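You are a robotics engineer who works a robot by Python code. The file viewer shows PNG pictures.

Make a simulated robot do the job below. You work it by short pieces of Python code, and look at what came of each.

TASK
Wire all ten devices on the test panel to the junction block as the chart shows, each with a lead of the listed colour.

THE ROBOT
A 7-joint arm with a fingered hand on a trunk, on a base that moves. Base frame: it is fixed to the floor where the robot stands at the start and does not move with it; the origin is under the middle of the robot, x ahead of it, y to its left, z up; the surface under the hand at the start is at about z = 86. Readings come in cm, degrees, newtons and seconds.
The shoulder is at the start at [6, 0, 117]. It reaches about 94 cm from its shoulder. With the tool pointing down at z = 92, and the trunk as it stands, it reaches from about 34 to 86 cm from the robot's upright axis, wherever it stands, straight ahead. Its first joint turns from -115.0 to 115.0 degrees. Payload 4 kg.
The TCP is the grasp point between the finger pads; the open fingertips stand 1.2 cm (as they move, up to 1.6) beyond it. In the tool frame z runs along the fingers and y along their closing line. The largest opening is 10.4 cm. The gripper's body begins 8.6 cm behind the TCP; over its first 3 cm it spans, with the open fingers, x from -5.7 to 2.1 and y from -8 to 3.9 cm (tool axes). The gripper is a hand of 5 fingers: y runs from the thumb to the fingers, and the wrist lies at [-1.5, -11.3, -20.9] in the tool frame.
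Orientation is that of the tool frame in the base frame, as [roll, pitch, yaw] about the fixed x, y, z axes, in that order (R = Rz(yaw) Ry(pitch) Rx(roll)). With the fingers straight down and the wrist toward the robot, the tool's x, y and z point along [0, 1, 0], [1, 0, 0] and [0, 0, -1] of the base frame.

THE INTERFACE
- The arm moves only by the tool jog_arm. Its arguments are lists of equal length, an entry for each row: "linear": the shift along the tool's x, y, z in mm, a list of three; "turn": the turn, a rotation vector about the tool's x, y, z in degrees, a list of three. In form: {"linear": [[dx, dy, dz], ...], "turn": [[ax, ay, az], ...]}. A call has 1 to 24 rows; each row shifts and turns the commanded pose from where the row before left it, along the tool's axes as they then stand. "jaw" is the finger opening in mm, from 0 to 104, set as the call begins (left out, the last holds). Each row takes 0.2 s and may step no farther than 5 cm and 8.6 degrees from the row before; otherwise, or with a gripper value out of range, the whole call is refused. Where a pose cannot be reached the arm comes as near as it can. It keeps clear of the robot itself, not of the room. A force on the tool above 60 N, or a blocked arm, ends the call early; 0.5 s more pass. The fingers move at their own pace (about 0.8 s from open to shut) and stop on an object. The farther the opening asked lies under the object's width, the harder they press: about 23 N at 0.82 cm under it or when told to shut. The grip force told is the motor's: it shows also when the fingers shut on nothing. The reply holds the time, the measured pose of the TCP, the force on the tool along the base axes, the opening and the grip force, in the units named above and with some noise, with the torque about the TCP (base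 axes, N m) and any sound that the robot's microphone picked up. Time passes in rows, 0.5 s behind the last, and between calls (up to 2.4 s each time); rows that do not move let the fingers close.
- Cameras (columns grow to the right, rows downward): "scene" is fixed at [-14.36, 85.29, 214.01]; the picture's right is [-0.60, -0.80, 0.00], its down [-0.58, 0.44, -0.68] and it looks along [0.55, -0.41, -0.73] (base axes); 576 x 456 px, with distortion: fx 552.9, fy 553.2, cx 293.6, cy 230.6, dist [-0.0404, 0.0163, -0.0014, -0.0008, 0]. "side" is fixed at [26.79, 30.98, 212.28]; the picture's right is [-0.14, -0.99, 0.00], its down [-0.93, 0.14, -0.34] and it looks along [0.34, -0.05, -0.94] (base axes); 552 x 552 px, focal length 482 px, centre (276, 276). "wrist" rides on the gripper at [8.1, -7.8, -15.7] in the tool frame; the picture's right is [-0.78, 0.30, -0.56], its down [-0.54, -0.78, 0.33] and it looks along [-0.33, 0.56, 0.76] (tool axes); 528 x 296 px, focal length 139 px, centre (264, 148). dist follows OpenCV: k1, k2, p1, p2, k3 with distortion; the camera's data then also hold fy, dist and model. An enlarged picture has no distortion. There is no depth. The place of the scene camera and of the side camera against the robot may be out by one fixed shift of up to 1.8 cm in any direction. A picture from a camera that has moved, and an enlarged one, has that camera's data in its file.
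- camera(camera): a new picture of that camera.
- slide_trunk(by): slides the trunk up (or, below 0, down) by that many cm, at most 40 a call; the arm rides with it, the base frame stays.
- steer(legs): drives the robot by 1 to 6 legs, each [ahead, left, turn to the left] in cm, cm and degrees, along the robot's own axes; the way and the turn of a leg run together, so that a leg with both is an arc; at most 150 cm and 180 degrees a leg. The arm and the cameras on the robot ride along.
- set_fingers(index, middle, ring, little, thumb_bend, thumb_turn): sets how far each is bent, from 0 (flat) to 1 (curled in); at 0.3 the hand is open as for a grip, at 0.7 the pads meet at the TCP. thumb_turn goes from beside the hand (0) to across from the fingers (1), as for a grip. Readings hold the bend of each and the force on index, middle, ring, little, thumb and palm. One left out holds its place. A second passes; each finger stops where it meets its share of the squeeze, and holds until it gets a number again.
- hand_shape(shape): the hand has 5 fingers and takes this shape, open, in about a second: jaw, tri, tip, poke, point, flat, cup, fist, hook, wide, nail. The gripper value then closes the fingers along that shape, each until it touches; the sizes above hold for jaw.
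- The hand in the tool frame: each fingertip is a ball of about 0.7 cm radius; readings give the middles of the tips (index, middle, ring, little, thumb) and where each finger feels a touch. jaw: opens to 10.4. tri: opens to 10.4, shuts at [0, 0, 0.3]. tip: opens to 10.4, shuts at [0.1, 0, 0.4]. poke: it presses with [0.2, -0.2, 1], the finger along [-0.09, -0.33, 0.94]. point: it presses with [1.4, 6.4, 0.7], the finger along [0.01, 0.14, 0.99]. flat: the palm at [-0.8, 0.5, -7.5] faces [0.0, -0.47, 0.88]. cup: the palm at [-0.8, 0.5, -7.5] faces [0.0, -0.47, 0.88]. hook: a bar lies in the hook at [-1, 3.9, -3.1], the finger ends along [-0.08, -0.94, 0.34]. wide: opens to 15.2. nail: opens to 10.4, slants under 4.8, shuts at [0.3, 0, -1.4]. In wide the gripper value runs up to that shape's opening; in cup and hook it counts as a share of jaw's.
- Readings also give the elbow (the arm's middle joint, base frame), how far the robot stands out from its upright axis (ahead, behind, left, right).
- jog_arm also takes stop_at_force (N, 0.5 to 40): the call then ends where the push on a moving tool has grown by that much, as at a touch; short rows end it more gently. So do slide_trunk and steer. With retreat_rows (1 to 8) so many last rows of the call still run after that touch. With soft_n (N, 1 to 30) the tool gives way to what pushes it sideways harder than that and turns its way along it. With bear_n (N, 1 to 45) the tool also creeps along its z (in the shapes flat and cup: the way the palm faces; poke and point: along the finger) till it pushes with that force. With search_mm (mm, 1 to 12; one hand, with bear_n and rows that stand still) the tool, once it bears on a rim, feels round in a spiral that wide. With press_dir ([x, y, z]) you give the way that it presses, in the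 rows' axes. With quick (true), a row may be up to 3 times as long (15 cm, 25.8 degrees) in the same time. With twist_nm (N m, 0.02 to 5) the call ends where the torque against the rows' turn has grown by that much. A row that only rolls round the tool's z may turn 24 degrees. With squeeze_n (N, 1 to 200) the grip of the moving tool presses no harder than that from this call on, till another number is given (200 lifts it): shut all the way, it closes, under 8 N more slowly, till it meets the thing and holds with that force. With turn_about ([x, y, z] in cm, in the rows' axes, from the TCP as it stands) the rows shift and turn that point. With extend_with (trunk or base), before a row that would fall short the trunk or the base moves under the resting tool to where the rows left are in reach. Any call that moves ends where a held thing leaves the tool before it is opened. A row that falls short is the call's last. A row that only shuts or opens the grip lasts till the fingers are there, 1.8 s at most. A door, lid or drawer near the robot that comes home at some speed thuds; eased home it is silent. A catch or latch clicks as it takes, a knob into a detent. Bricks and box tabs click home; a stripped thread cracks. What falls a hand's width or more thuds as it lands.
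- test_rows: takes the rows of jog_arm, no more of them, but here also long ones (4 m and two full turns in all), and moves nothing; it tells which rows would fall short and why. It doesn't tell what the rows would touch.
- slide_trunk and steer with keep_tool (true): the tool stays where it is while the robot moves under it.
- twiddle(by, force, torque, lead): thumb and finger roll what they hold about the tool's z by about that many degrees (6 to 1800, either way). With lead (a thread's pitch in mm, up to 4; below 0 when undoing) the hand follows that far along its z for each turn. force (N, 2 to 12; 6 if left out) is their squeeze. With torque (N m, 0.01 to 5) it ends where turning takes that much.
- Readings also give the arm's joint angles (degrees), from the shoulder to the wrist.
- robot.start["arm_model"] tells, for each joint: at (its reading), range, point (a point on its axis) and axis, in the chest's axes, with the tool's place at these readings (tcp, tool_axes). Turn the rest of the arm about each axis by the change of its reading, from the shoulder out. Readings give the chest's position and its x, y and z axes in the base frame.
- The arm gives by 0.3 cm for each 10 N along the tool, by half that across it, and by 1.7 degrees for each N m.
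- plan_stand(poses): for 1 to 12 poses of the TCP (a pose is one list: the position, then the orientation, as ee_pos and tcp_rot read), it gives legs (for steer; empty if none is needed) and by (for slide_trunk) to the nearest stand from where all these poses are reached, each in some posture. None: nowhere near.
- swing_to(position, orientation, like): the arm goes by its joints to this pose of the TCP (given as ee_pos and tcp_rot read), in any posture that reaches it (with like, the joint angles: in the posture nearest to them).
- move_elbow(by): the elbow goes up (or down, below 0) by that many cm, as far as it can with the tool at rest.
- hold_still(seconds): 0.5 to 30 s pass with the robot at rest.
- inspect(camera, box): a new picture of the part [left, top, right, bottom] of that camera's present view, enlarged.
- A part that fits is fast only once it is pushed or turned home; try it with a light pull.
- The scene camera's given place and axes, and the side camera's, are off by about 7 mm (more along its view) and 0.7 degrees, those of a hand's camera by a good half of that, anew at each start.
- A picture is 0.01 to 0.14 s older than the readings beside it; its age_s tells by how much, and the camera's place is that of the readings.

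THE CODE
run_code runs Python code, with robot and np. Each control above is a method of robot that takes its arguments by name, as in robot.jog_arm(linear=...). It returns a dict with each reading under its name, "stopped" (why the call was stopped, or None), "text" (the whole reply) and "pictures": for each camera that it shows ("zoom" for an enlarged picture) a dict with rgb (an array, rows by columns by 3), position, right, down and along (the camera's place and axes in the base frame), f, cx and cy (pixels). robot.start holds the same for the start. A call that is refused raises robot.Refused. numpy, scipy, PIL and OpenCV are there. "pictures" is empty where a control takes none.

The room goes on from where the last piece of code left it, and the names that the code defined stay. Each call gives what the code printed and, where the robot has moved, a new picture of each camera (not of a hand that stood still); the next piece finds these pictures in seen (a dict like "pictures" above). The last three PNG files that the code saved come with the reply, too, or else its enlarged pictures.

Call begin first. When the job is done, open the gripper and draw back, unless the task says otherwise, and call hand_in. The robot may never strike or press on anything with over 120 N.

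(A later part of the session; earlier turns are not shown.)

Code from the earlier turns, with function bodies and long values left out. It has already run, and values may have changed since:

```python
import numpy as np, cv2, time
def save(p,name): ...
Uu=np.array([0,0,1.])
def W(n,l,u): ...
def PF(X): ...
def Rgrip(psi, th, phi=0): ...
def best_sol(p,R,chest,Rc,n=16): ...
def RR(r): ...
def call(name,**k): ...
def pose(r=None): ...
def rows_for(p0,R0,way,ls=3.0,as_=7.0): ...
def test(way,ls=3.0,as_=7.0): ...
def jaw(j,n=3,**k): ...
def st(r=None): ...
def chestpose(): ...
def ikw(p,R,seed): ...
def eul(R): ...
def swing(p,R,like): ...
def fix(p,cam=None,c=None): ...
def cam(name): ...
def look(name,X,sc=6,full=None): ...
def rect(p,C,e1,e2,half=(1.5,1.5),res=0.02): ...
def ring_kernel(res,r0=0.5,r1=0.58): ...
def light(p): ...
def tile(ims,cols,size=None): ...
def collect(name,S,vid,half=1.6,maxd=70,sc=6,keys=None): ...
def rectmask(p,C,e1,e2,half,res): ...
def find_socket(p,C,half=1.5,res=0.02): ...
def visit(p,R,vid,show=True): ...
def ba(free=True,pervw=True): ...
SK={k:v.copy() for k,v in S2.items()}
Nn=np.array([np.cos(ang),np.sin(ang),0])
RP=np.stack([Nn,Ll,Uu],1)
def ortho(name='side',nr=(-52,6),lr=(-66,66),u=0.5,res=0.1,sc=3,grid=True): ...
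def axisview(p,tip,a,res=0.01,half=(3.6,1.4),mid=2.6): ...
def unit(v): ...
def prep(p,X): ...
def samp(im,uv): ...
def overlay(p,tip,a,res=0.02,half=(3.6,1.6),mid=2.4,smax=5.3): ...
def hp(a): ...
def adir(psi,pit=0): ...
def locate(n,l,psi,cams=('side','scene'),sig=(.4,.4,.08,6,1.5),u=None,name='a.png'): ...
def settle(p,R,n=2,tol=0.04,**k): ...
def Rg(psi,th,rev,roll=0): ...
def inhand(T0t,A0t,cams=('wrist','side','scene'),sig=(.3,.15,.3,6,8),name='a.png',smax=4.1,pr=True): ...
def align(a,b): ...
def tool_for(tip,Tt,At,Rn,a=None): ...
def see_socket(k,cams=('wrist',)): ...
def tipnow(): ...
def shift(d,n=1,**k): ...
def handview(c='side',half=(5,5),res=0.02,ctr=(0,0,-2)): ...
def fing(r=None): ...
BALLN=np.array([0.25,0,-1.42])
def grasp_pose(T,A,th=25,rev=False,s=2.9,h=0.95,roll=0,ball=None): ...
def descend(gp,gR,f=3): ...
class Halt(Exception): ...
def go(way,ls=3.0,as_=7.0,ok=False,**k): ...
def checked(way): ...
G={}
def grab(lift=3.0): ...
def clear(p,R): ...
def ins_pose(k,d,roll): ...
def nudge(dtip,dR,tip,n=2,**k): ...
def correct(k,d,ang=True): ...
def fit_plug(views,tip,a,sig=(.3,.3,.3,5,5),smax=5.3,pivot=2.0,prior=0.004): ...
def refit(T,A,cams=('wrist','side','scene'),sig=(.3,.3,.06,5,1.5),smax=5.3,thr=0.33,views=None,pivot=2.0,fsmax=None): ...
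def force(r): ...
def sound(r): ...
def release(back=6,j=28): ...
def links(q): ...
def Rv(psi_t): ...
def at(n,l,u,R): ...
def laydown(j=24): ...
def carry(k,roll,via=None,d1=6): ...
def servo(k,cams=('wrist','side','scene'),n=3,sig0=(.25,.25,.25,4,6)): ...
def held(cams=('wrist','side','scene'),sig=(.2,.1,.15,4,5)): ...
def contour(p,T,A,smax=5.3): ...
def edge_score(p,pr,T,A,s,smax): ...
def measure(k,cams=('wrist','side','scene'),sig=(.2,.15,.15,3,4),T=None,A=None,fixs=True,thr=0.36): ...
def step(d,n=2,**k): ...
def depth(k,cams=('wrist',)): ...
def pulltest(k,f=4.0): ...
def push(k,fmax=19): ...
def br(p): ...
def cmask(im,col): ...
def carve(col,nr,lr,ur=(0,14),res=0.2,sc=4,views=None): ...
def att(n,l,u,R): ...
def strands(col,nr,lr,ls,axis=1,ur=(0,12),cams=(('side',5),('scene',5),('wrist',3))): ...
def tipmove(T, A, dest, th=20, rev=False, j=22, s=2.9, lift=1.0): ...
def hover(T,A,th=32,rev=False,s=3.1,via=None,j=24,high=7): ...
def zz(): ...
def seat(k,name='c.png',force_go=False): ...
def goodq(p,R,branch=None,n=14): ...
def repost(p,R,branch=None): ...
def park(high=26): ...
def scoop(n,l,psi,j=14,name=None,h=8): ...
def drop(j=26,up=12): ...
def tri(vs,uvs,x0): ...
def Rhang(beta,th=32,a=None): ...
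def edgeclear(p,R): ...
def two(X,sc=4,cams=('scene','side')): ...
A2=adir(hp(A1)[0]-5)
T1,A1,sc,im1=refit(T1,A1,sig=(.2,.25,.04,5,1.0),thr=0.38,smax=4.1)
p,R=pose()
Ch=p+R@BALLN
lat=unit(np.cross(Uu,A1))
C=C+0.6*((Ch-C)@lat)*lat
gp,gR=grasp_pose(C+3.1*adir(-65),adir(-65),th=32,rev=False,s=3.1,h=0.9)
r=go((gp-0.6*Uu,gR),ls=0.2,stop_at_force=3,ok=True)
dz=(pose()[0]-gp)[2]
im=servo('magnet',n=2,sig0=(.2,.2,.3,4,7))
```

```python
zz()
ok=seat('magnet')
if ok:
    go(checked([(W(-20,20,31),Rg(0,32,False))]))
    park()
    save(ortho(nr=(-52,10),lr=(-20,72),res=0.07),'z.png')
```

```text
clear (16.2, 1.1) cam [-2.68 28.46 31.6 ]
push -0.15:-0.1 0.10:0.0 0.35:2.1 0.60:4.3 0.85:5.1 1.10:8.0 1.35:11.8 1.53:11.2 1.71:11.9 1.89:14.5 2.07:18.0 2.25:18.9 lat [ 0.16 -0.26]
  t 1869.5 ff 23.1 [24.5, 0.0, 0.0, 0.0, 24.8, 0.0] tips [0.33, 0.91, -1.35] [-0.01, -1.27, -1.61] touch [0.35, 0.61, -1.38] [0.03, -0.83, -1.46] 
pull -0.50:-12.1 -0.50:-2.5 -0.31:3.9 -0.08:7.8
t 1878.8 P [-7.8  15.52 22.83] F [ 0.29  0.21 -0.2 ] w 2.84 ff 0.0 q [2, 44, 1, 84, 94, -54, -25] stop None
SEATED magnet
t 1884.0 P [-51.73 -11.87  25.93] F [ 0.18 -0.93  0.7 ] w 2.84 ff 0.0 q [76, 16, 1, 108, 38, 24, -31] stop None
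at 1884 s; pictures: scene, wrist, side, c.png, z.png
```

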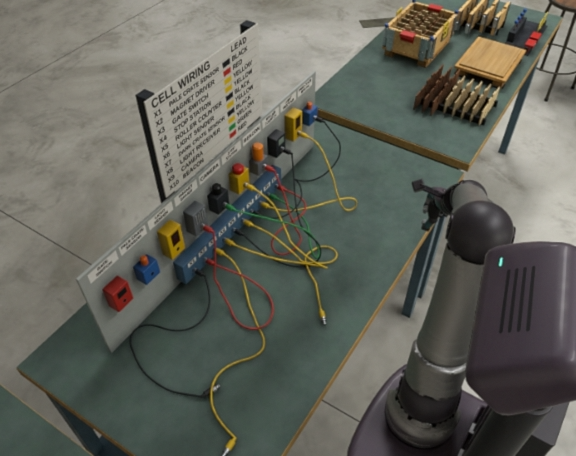

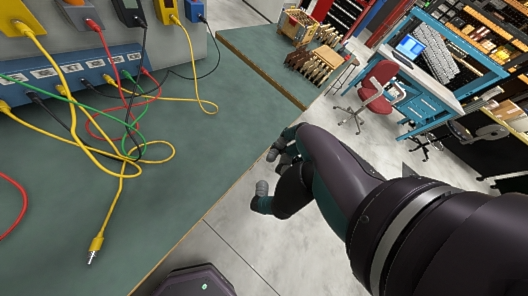

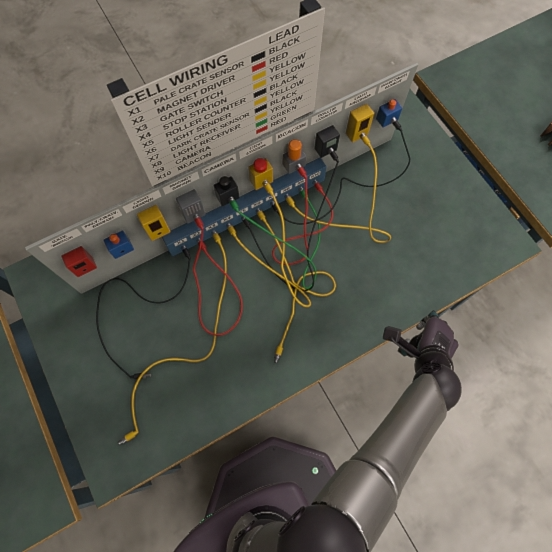

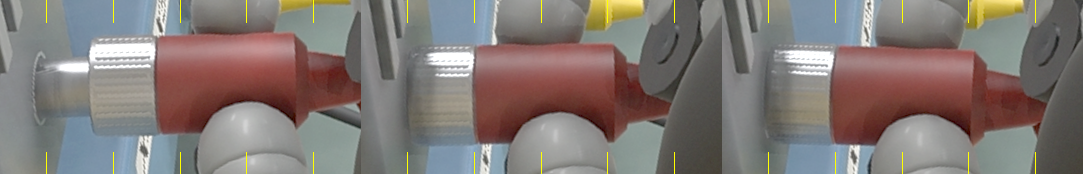

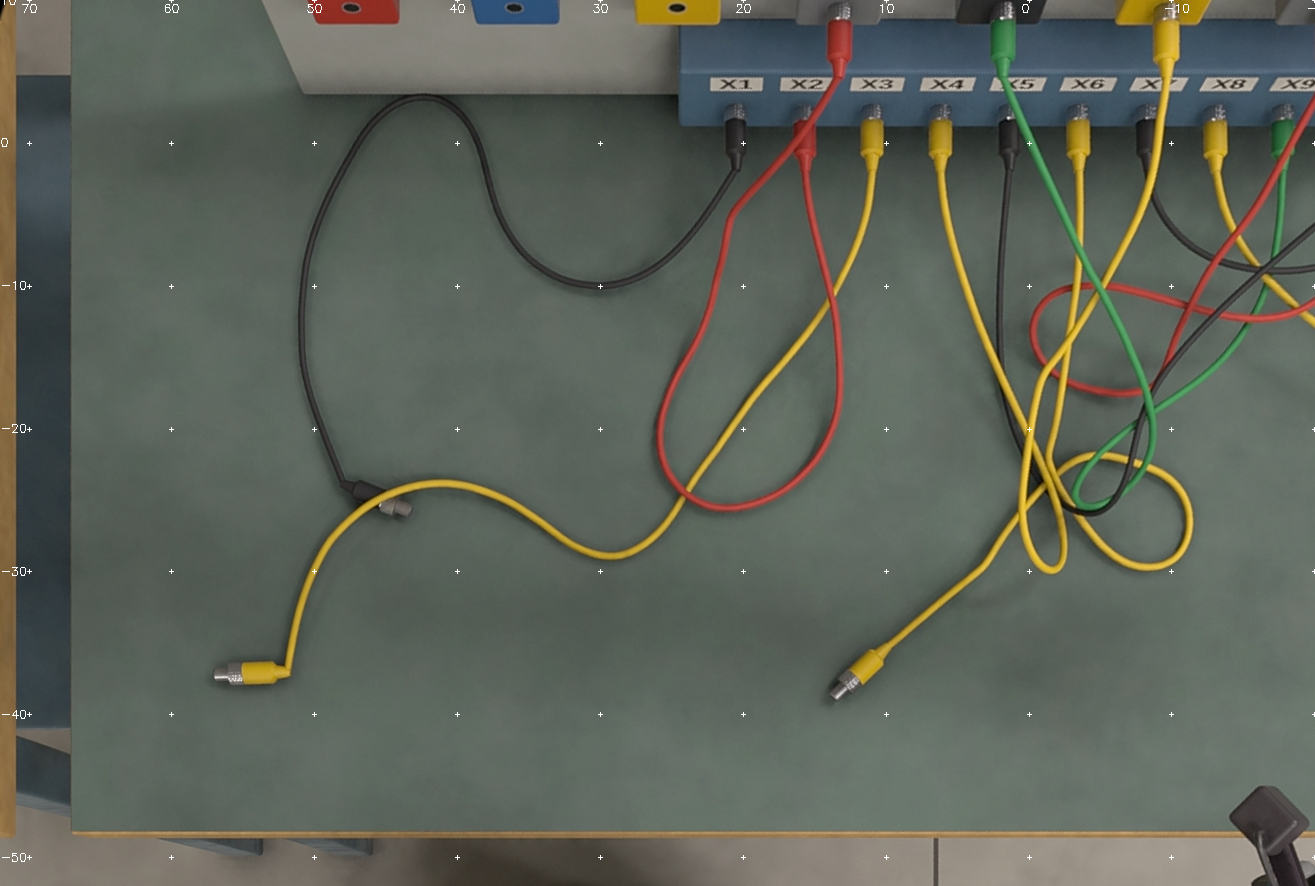

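```python
zz()
call('steer',legs=[[0,-29,0]]);st();print(PF(chestpose()[0]))
T,A,im=locate(-38.6,13.8,134,name=None)
gp,gR=grasp_pose(T,A,th=32,rev=False,s=3.1,h=0.9);print(np.round(goodq(gp,gR,-1)))
t0=at(-38,13,17,Rg(20,32,False));q=goodq(*t0,-1);print(np.round(q))
swing(t0[0],t0[1],q);st()
go(checked([at(-38,13,14,Rg(50,45,False)),at(-37.5,12.5,11,Rg(88,44,False)),(gp+7*Uu,gR)]),jaw=24);st()
im2=hover(T,A,s=3.1,high=5)
save(np.vstack([im,im2]),'a.png')
```

```text
t 1885.9 P [-52.34 -40.72  26.  ] F [-0.24 -0.34  0.2 ] w 2.84 ff 0.1 q [76, 15, 1, 108, 38, 24, -31] stop None
[-78.38   5.15  31.32]
plug [-38.79  13.66   0.66] (133.3, -0.4) [0.5, 0.48]
[  11.   57.   -4.  111. -103.  -52.   62.]
[-36.  18.   2. 139.  95. -45.  14.]
t 1891.2 P [-37.38  13.19  15.7 ] F [0.12 0.6  0.5 ] w 2.84 ff 0.1 q [-34, 17, 4, 140, 93, -45, 14] stop None
t 1896.0 P [-37.07  11.66   6.45] F [0.39 0.17 0.5 ] w 2.38 ff 0.2 q [2, 46, -15, 115, -104, -61, 69] stop None
t 1897.6 P [-37.2  11.8   1.8] F [ 0.21  0.19 -0.12] w 2.38 ff 0.1 q [4, 54, -13, 113, -100, -60, 62] stop None
plug [-38.84  13.68   0.67] (133.7, -0.0) {'wrist': 0.43, 'side': 0.48, 'scene': 0.45} moved [-0.05  0.02  0.01]
at 1898 s; pictures: scene, wrist, side, a.png
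```

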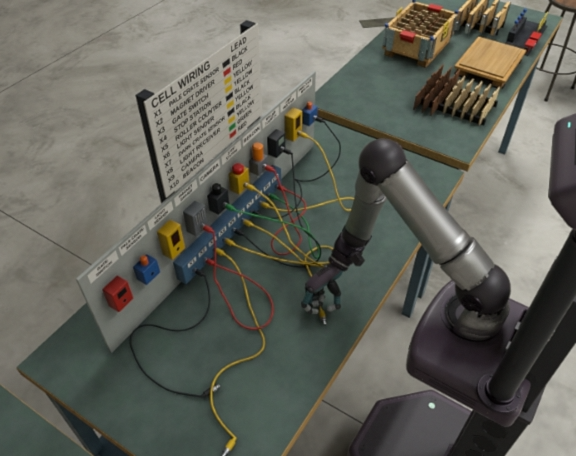

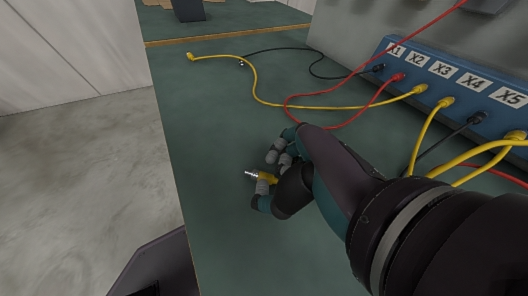

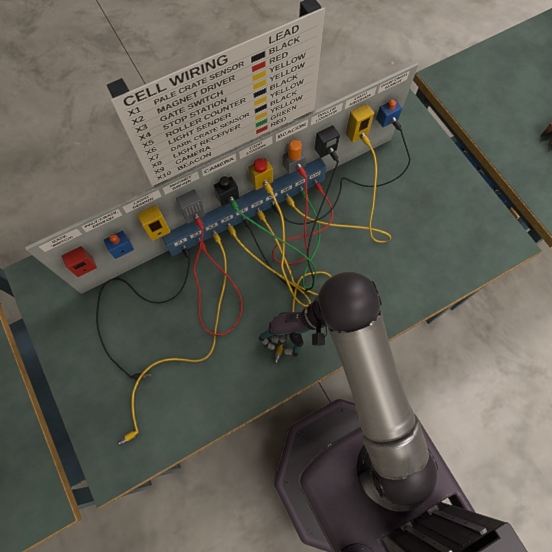

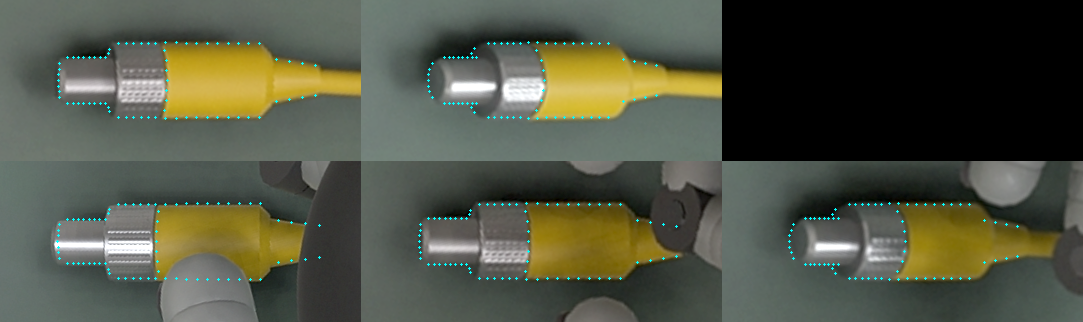

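```python
zz()
im=grab(3)
r=go(checked([at(-38,18,5,Rg(115,36,False)),at(-37,27,7,Rg(100,42,False))]),ls=1.0,as_=4,stop_at_force=3,ok=True);call('hold_still',seconds=0.6);st();fing()
save(two(W(-25,-3,3),4),'b.png')
```

```text
down -0.08 [0.2, 0.0, 0.0, 0.0, 2.9, 0.0] [None, None, None, None, [-0.27, -2.28, -0.7]]
  t 1902.9 ff 23.3 [21.0, 0.0, 0.0, 0.1, 18.5, 0.1] tips [0.31, 1.05, -1.41] [0.29, -1.35, -1.56] touch [0.22, 0.74, -1.28] [0.41, -0.87, -1.42] 
  t 1904.4 ff 10.2 [10.6, 0.0, 0.1, 0.0, 10.6, 0.0] tips [0.36, 1.13, -1.34] [0.21, -1.31, -1.51] touch [0.41, 0.58, -1.35] [0.28, -0.84, -1.46] 
held [-38.73  13.68   3.94] (135.7, 4.6) {'wrist': 0.43, 'side': 0.31, 'scene': 0.22} tool [ 3.02 -0.08 -0.02] [ 0.89 -0.03  0.46] pinch [ 0.28  0.03 -1.44]
t 1912.1 P [-37.23  27.61   5.8 ] F [-0.2  -0.45 -0.12] w 0.76 ff 10.4 q [-10, 46, 3, 131, -41, -50, 56] stop None
  t 1912.1 ff 10.4 [10.8, 0.0, 0.1, 0.0, 10.9, 0.1] tips [0.36, 1.13, -1.34] [0.21, -1.31, -1.51] touch [0.4, 0.61, -1.29] [0.21, -0.7, -1.55]
at 1912 s; pictures: scene, wrist, side, b.png
```

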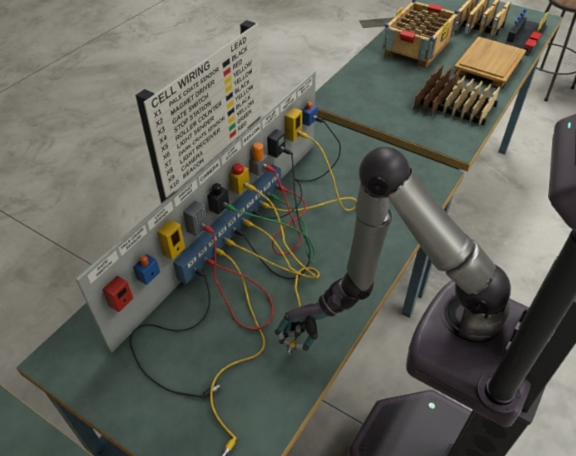

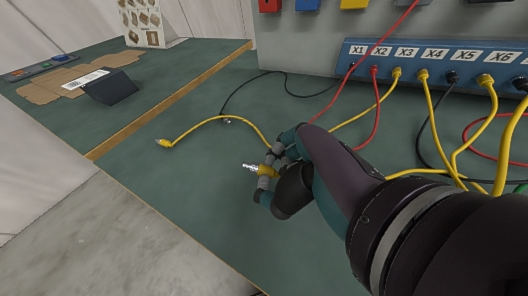

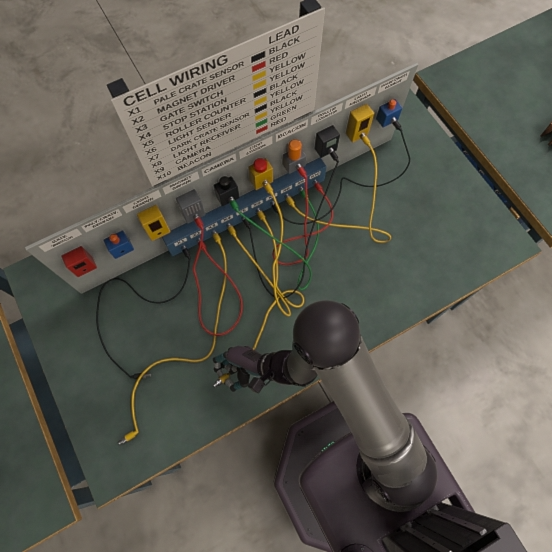

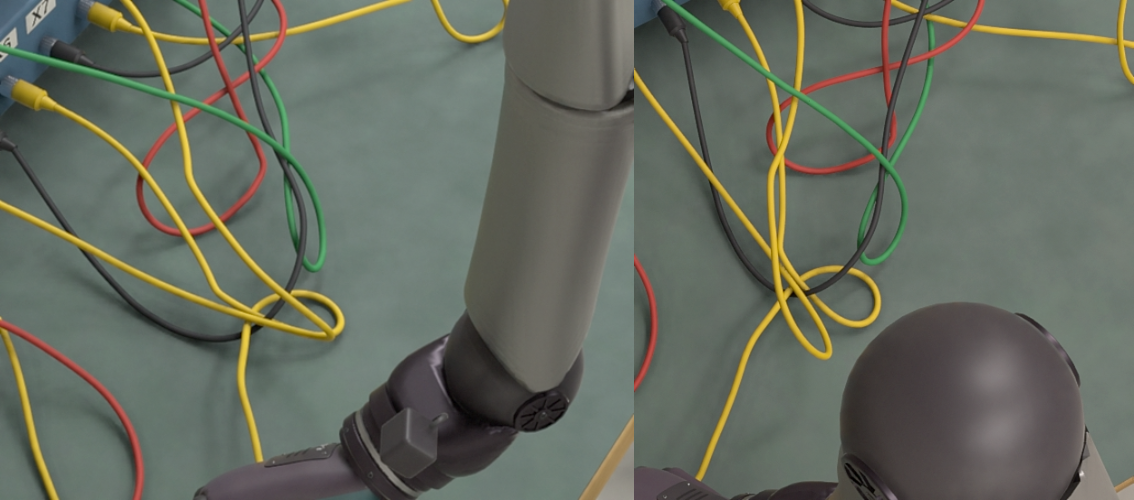

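```python
zz()
r=go(checked([at(-35,26,13,Rg(65,48,False)),at(-31,25,18,Rg(35,45,False)),at(-25,24,20,Rg(8,35,False))]),ls=1.5,as_=5,stop_at_force=3,ok=True);call('hold_still',seconds=0.6);st();fing()
if not r['stopped']:
    call('steer',legs=[[0,24,0]],keep_tool=True);st();fing();print(PF(chestpose()[0]))
im=held()
save(two(W(-22,5,6),3),'b.png')
```

```text
t 1921.7 P [-24.25  24.08  18.62] F [-0.28 -0.36 -0.66] w 0.76 ff 10.4 q [-35, 34, 8, 103, 115, -61, -2] stop None
  t 1921.7 ff 10.4 [11.5, 0.1, 0.0, 0.0, 10.9, 0.0] tips [0.36, 1.13, -1.34] [0.21, -1.31, -1.51] touch [0.33, 0.63, -1.24] [0.23, -0.89, -1.52] 
t 1927.2 P [-24.27  23.87  18.68] F [ 0.74  0.25 -0.2 ] w 0.78 ff 10.3 q [-15, 22, -8, 123, 90, -34, 0] stop None
  t 1927.2 ff 10.3 [10.9, 0.0, 0.1, 0.1, 10.8, 0.1] tips [0.4, 0.99, -1.3] [0.31, -1.41, -1.54] touch [0.41, 0.6, -1.31] [0.43, -0.83, -1.5] 
[-77.72  29.16  31.29]
held [-22.07  24.4   21.14] (11.4, 19.3) {'wrist': 0.36, 'side': 0.42, 'scene': 0.38} tool [ 3.25 -0.22 -0.72] [ 0.96 -0.05  0.27] pinch [ 0.27 -0.05 -1.56]
at 1928 s; pictures: scene, wrist, side, b.png
```

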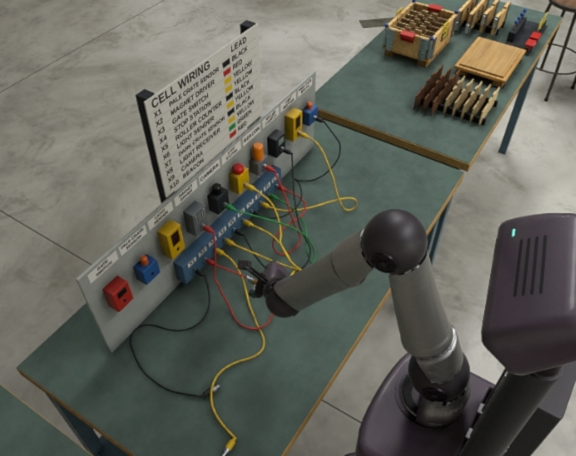

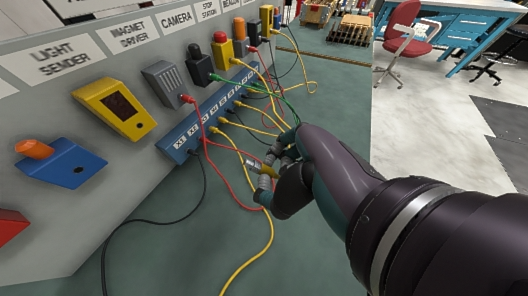

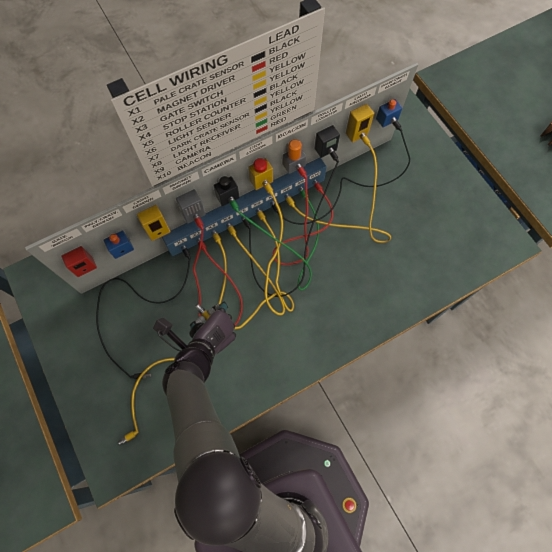

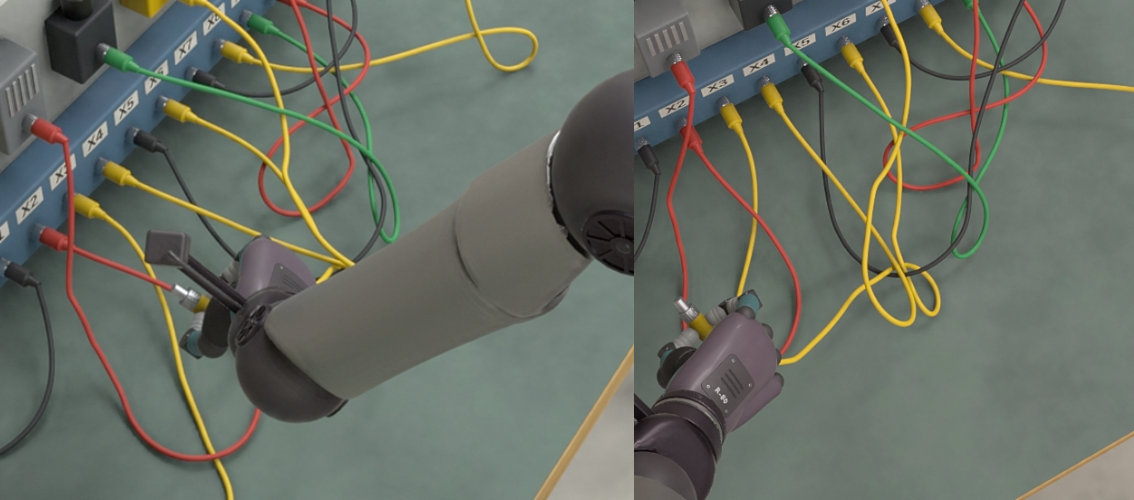

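```python
zz()
r=go(checked([at(-32,26,15,Rg(35,42,False)),at(-36,29,8,Rg(75,42,False)),at(-37,32,4,Rg(100,34,False))]),ls=1.5,as_=5);st();fing()
for l in (35,38,41,43):
    r=go(at(-37,l,3,Rg(105,32,False)),ls=0.5,stop_at_force=2.8,ok=True)
    r2=call('hold_still',seconds=0.6);print(l,PF(pose()[0]),np.array(r2['wrist_force'])@RP,r['stopped'])
    if r['stopped'] or np.linalg.norm(r2['wrist_force'])>2.5: break
save(two(W(-22,5,4),3),'b.png')
```

```text
t 1933.2 P [-36.96  32.51   2.61] F [0.87 0.31 0.1 ] w 0.77 ff 10.2 q [20, 49, -2, 128, -72, -49, 52] stop None
  t 1933.2 ff 10.2 [10.9, 0.0, 0.1, 0.0, 10.7, 0.1] tips [0.44, 1.13, -1.28] [0.16, -1.32, -1.65] touch [0.21, 0.67, -1.27] [0.35, -0.72, -1.51] 
35 [-37.18  35.6    1.73] [ 0.26 -1.28  0.1 ] None
38 [-37.31  38.59   1.57] [ 1.08 -0.52  0.2 ] None
41 [-37.08  41.48   1.58] [ 0.18 -0.93  0.3 ] None
43 [-37.22  43.48   1.75] [ 0.98 -0.8  -0.8 ] None
at 1943 s; pictures: scene, wrist, side, b.png
```

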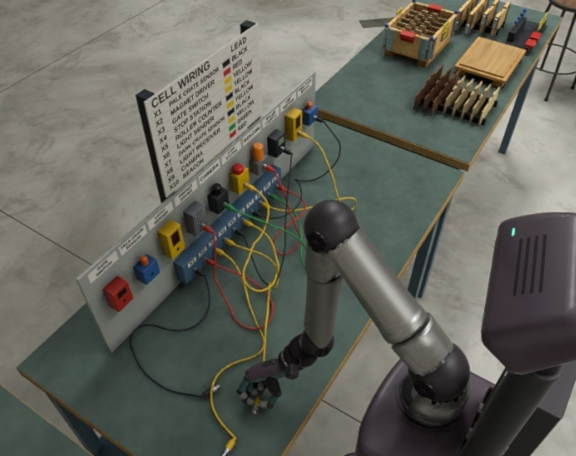

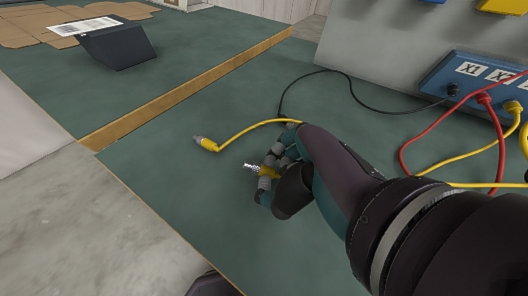

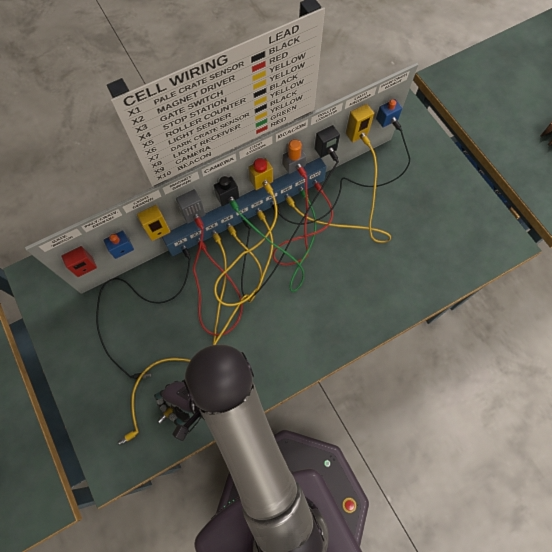

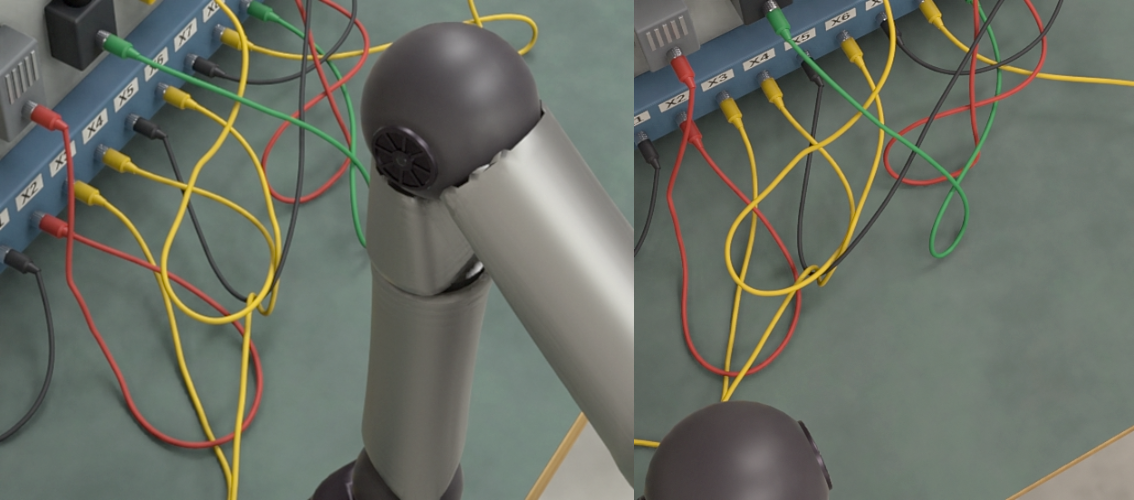

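```python
zz()
Rr=Rg(95,32,False)
go(checked([at(-37,35,2.6,Rr)]),ls=1.0,as_=4)
r=go(at(-37,35,0.5,Rr),ls=0.3,stop_at_force=3,ok=True);st();fing();print('ball u',PF(pose()[0]+pose()[1]@BALLN))
jaw(19,3,squeeze_n=200);p,R=pose()
T0=W(-37,35,0.66)+3.05*adir(97)
T1,A1,sc,im=refit(T0,adir(97),sig=(.35,.25,.05,7,1.0),thr=0.38);print(PF(T1),hp(A1),sc)
save(im,'a.png')
```

```text
t 1947.1 P [-37.12  35.61  -0.47] F [0.44 0.58 1.2 ] w 0.67 ff 13.5 q [13, 55, -1, 131, -52, -51, 41] stop stopped in row 8: the force on the tool changed by as much as was asked; the commanded pose now lies on the row's line, as far along as the tool got
  t 1947.1 ff 13.5 [14.1, 0.0, 0.0, 0.0, 13.7, 0.0] tips [0.32, 1.0, -1.24] [0.22, -1.38, -1.52] touch [0.3, 0.62, -1.3] [0.32, -0.92, -1.51] stopped in row 8: the force on the tool changed by as much as was asked; the commanded pose now lies on the row's line, as far along as the tool got
ball u [-37.07  35.08   0.87]
[-38.31  37.62   0.76] (113.4, 0.6) {'wrist': 0.42, 'side': 0.41, 'scene': 0.41}
at 1949 s; pictures: scene, wrist, side, a.png
```

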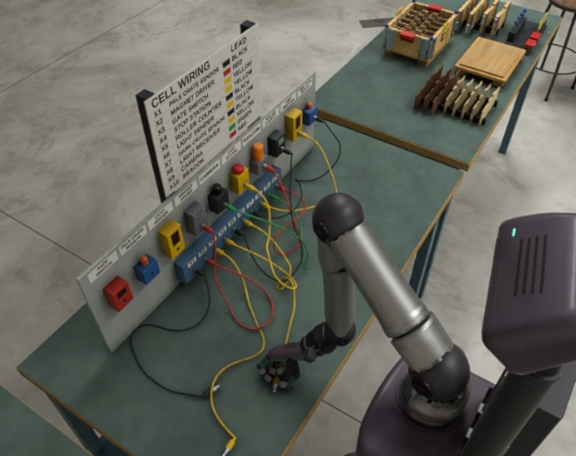

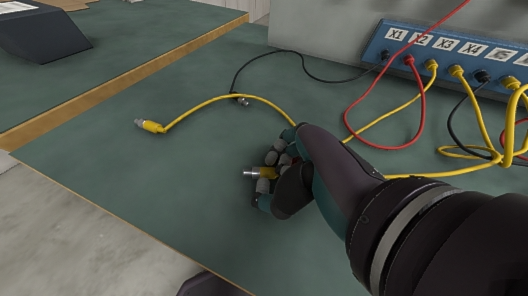

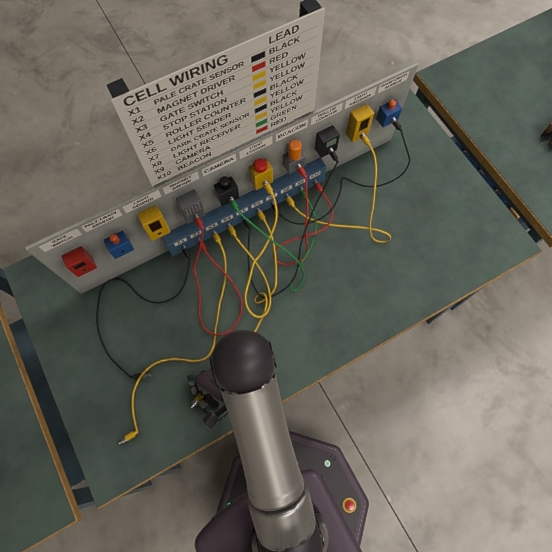

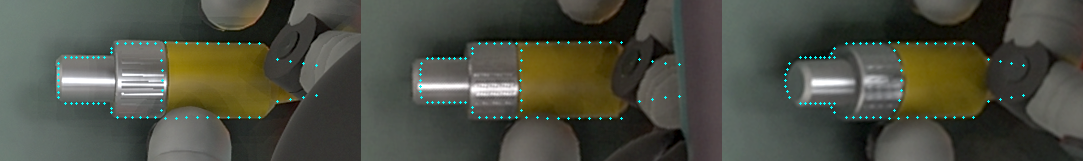

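```python
zz()
G.update(T=T1,A=A1,th=32,rev=False,s=3.25)
jaw(24,2)
im=grab(3)
r=go(checked([at(-35,28,9,Rg(75,44,False)),at(-30,23,16,Rg(35,44,False)),at(-22,22,20,Rg(6,34,False))]),ls=1.5,as_=5);call('hold_still',seconds=0.5);st();fing()
im1=held(sig=(.25,.2,.25,5,9))
save(np.vstack([im,im1]),'a.png');save(two(W(-20,10,6),3),'b.png')
```

```text
down -0.04 [0.9, 0.0, 0.1, 0.0, 1.3, 0.1] [[-0.34, 2.18, -0.83], None, None, None, [-0.17, -2.15, -0.86]]
  t 1954.9 ff 21.8 [19.0, 0.0, 0.0, 0.0, 21.7, 0.1] tips [0.52, 1.07, -1.42] [0.31, -1.31, -1.54] touch [0.43, 0.63, -1.32] [0.25, -0.91, -1.36] 
  t 1956.5 ff 10.0 [10.6, 0.0, 0.0, 0.0, 10.6, 0.1] tips [0.45, 0.99, -1.29] [0.2, -1.41, -1.53] touch [0.47, 0.6, -1.45] [0.25, -0.89, -1.43] 
held [-38.7   37.54   3.99] (119.6, 5.7) {'wrist': 0.43, 'side': 0.4, 'scene': 0.34} tool [ 3.28 -0.4   0.03] [ 0.89 -0.1   0.44] pinch [ 0.39 -0.07 -1.41]
t 1963.0 P [-21.7   21.98  18.92] F [-0.03  0.12 -0.36] w 0.79 ff 9.8 q [-22, 26, -19, 117, 100, -30, -8] stop None
  t 1963.0 ff 9.8 [10.1, 0.0, 0.1, 0.1, 10.1, 0.0] tips [0.3, 0.93, -1.4] [0.39, -1.44, -1.55] touch [0.43, 0.67, -1.49] [0.43, -0.92, -1.37] 
held [-18.76  22.44  21.05] (6.5, 12.1) {'wrist': 0.42, 'side': 0.45, 'scene': 0.43} tool [ 3.65 -0.16 -0.11] [ 0.93 -0.01  0.37] pinch [ 0.64 -0.11 -1.32]
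at 1963 s; pictures: scene, wrist, side, a.png, b.png
```

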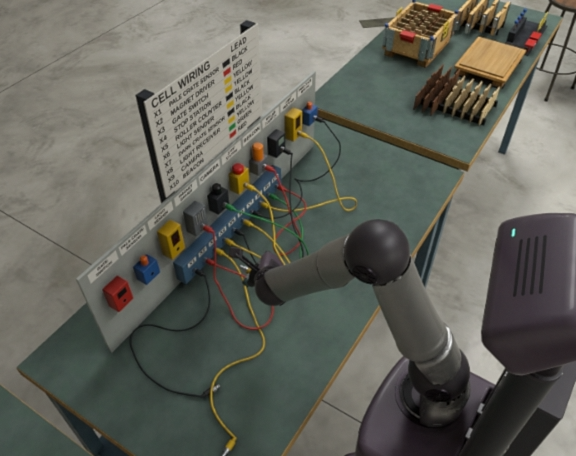

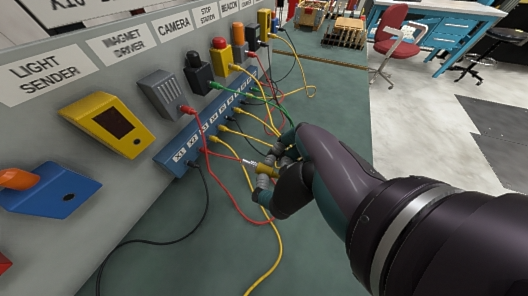

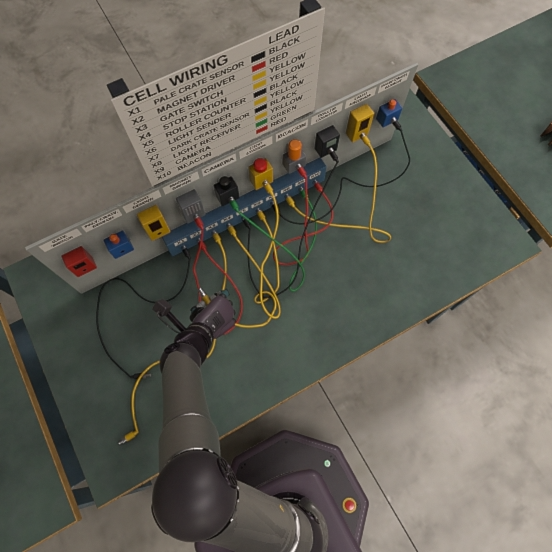

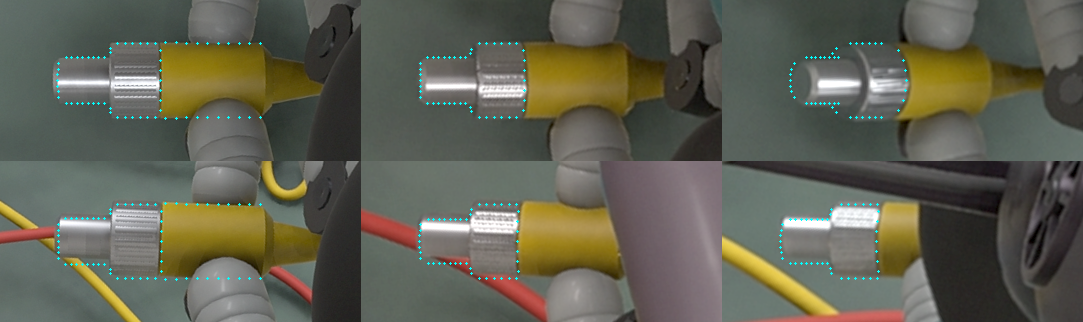

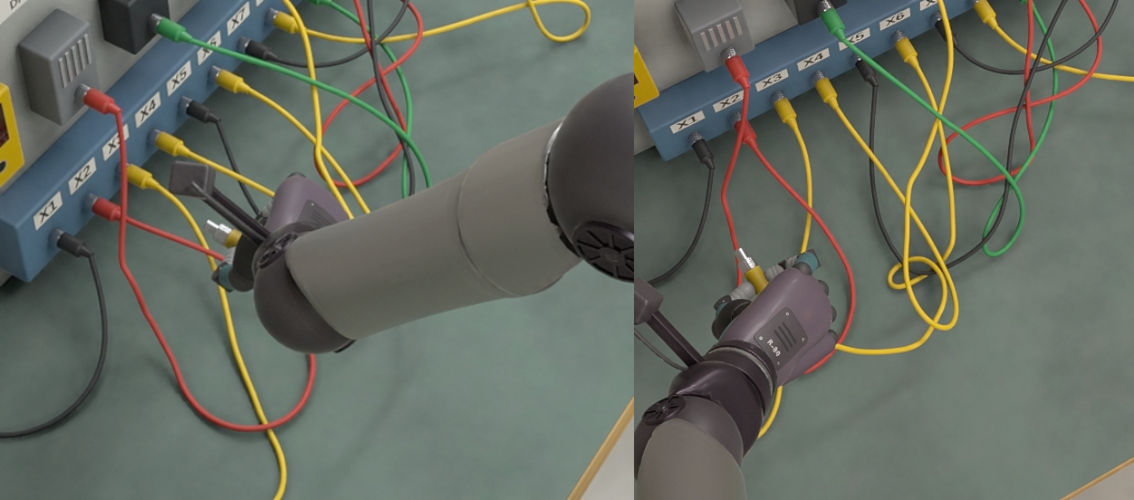

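```python
zz()
print(clear(*ins_pose('sender',-1.5,-20)))
carry('sender',-20,via=[at(-14,25,19.5,Rg(0,26,False,-5))],d1=6)
im=servo('sender',n=2,sig0=(.2,.2,.4,4,9))
save(im,'b.png');print(clear(pose()[0]+2.2*Nn,pose()[1]))
```

```text
(16.0, 1.3)
clear at seat (16.0, 1.3)
t 1966.4 P [-4.54 23.91 16.75] F [-0.24 -0.17 -0.56] w 0.79 ff 10.4 q [-19, 59, -12, 64, 122, -64, -42] stop None
  t 1966.4 ff 10.4 [10.5, 0.0, 0.0, 0.0, 10.4, 0.0] tips [0.3, 0.93, -1.4] [0.39, -1.44, -1.55] touch [0.36, 0.59, -1.48] [0.27, -0.77, -1.52] 
elbow [-43.29  38.28  49.51]
meas sender [-1.3   0.19  0.19] (2.2, 4.1) {'wrist': 0.45, 'side': 0.42, 'scene': 0.17} {'wrist': 0.1, 'side': 0.0, 'scene': 0.0} tool [ 3.66 -0.2  -0.43] [ 0.95 -0.03  0.3 ]
meas sender [-0.95  0.05 -0.32] (-0.3, -3.8) {'wrist': 0.44, 'side': 0.3, 'scene': 0.25} {'side': 0.0} tool [ 3.41 -0.32 -0.19] [ 0.93 -0.04  0.36]
meas sender [-0.55  0.09 -0.04] (-0.4, 0.2) {'wrist': 0.37, 'side': 0.38, 'scene': 0.24} {'side': 0.0} tool [ 3.51 -0.46 -0.21] [ 0.93 -0.03  0.36]
(16.1, 0.5)
at 1969 s; pictures: scene, wrist, side, b.png
```

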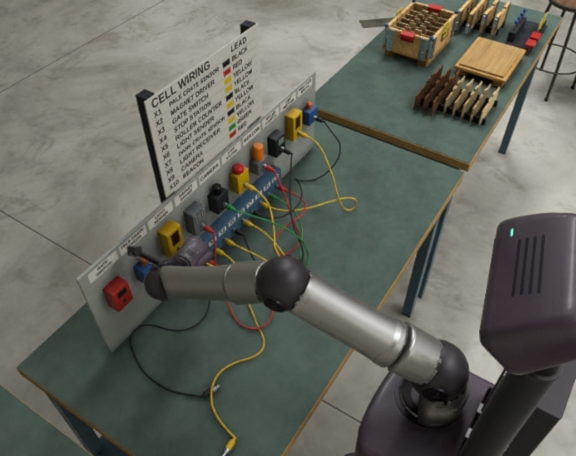

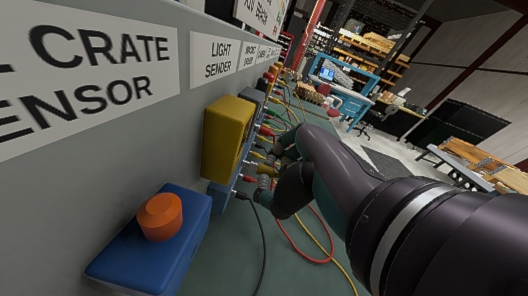

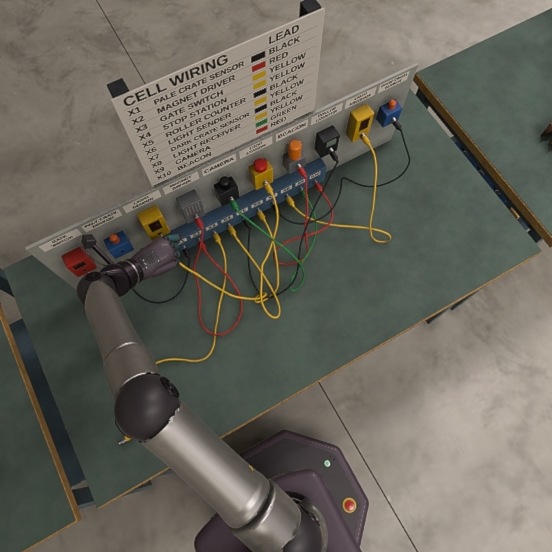

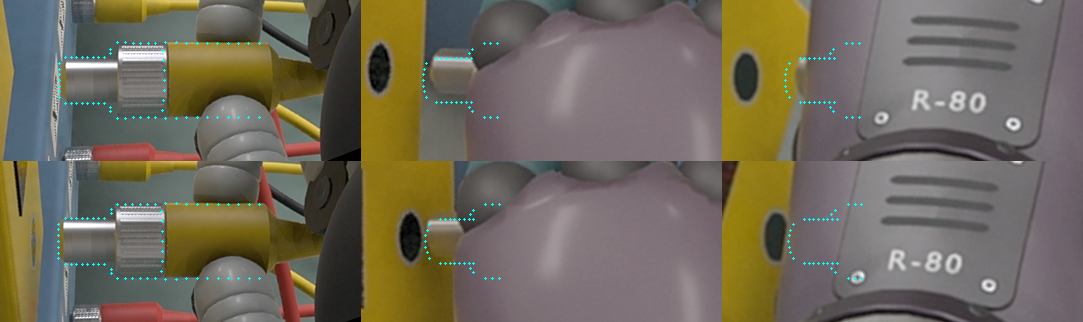

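```python
zz()
G['Tw']=SK['sender']+RP@np.array([-0.66,0.07,-0.08])
ok=seat('sender')
if ok:
    go(checked([(W(-20,28,31),Rg(0,32,False))]))
    park()
    save(ortho(nr=(-52,10),lr=(-20,72),res=0.07),'z.png')
```

```text
clear (16.1, 0.5) cam [ 0.75 38.03 31.4 ]
push -0.15:-0.2 0.10:1.2 0.35:3.2 0.60:4.7 0.85:7.0 1.10:11.1 1.35:14.7 1.53:12.3 1.71:15.3 1.89:18.4 2.07:19.4 lat [1.68 0.1 ]
  t 1977.5 ff 22.7 [21.8, 0.0, 0.0, 0.0, 25.5, 0.0] tips [0.3, 0.93, -1.4] [-0.03, -1.18, -1.74] touch [0.3, 0.66, -1.41] [-0.1, -0.84, -1.57] 
pull -0.50:-12.8 -0.50:1.0 -0.17:6.2
t 1986.8 P [-7.81 25.16 22.71] F [ 0.24 -0.2   0.  ] w 2.83 ff 0.1 q [-22, 50, -13, 71, 124, -68, -44] stop None
SEATED sender
t 1993.7 P [-51.83 -16.76  26.01] F [ 0.33  0.3  -0.5 ] w 2.83 ff 0.0 q [76, 16, 1, 108, 38, 25, -31] stop None
at 1994 s; pictures: scene, wrist, side, c.png, z.png
```

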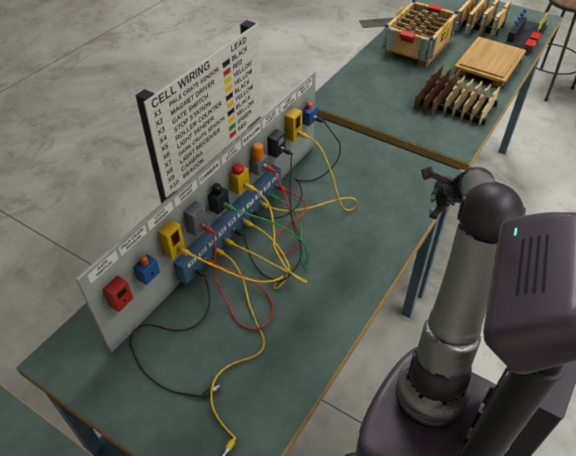

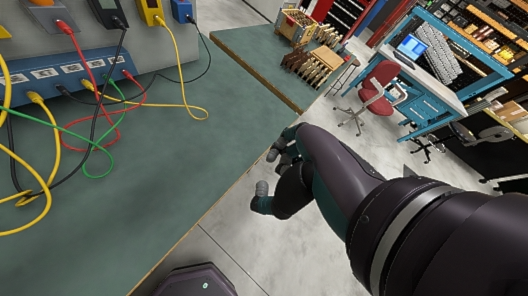

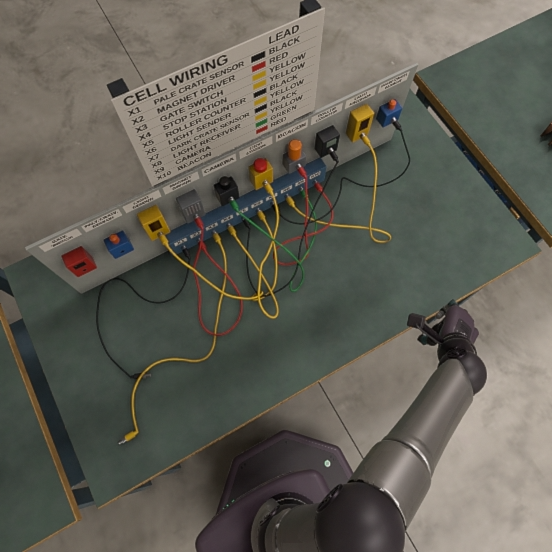

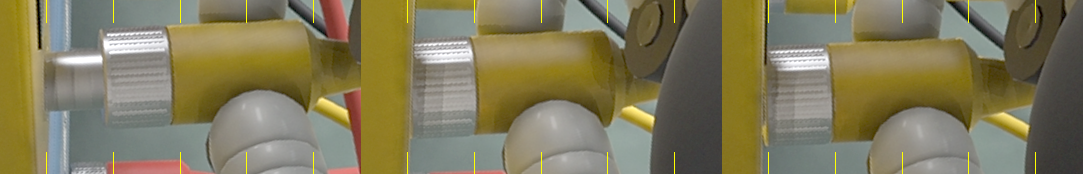

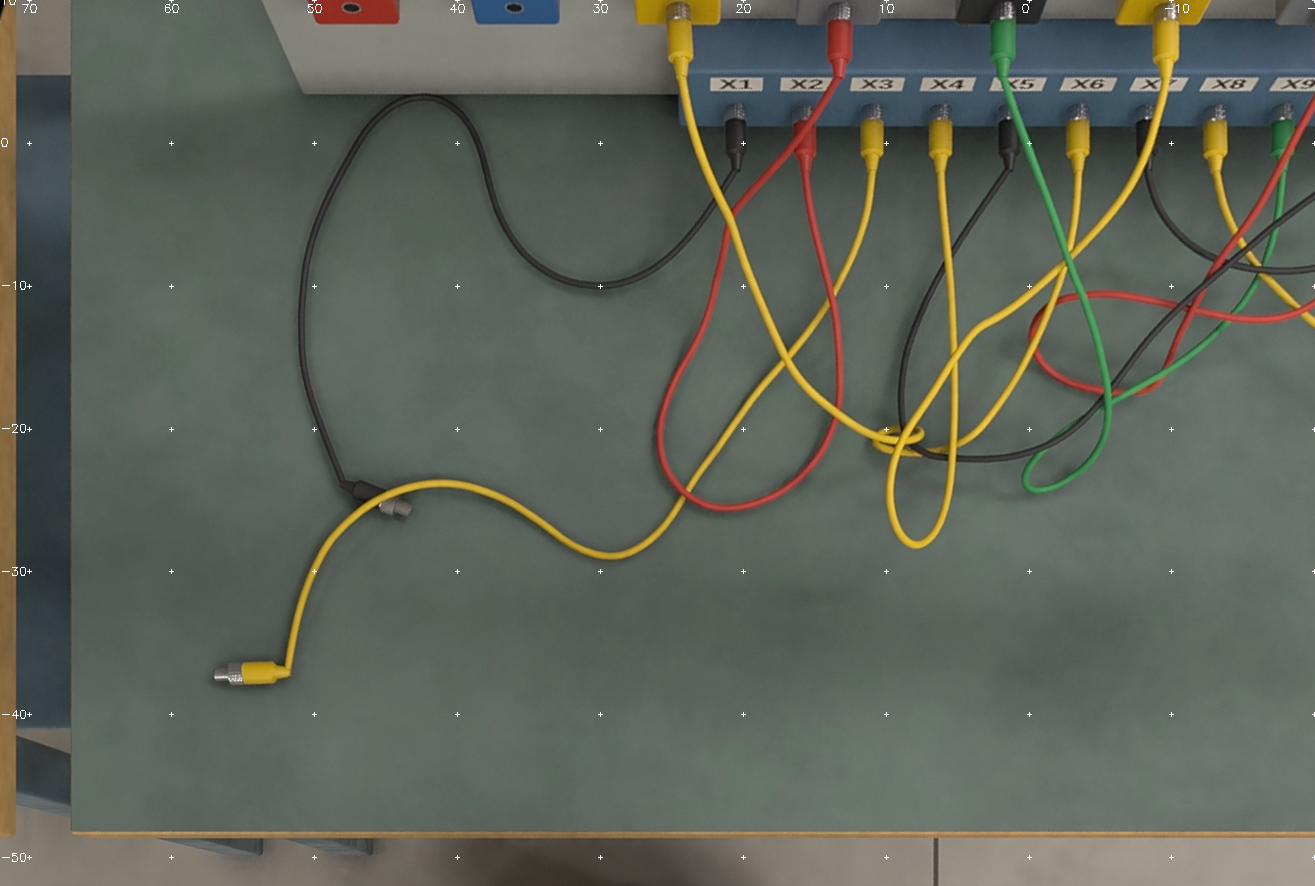

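```python
zz()
call('steer',legs=[[0,20,0]]);st();print(PF(chestpose()[0]))
strands('black',(-23,-13),(46,54),[-16,-18,-20],axis=0,ur=(0,2),cams=(('side',5),('scene',5)))
```

```text
t 1995.7 P [-51.54   3.22  26.12] F [-0.6  -0.73  0.1 ] w 2.83 ff 0.1 q [76, 16, 1, 108, 38, 25, -31] stop None
[-77.43  48.94  31.26]
black -16 [([-16.0, 50.8, 0.3], 33)]
black -18 [([-18.0, 50.3, 0.3], 36)]
black -20 [([-20.0, 49.5, 0.4], 62)]
at 1996 s; pictures: scene, wrist, side
```

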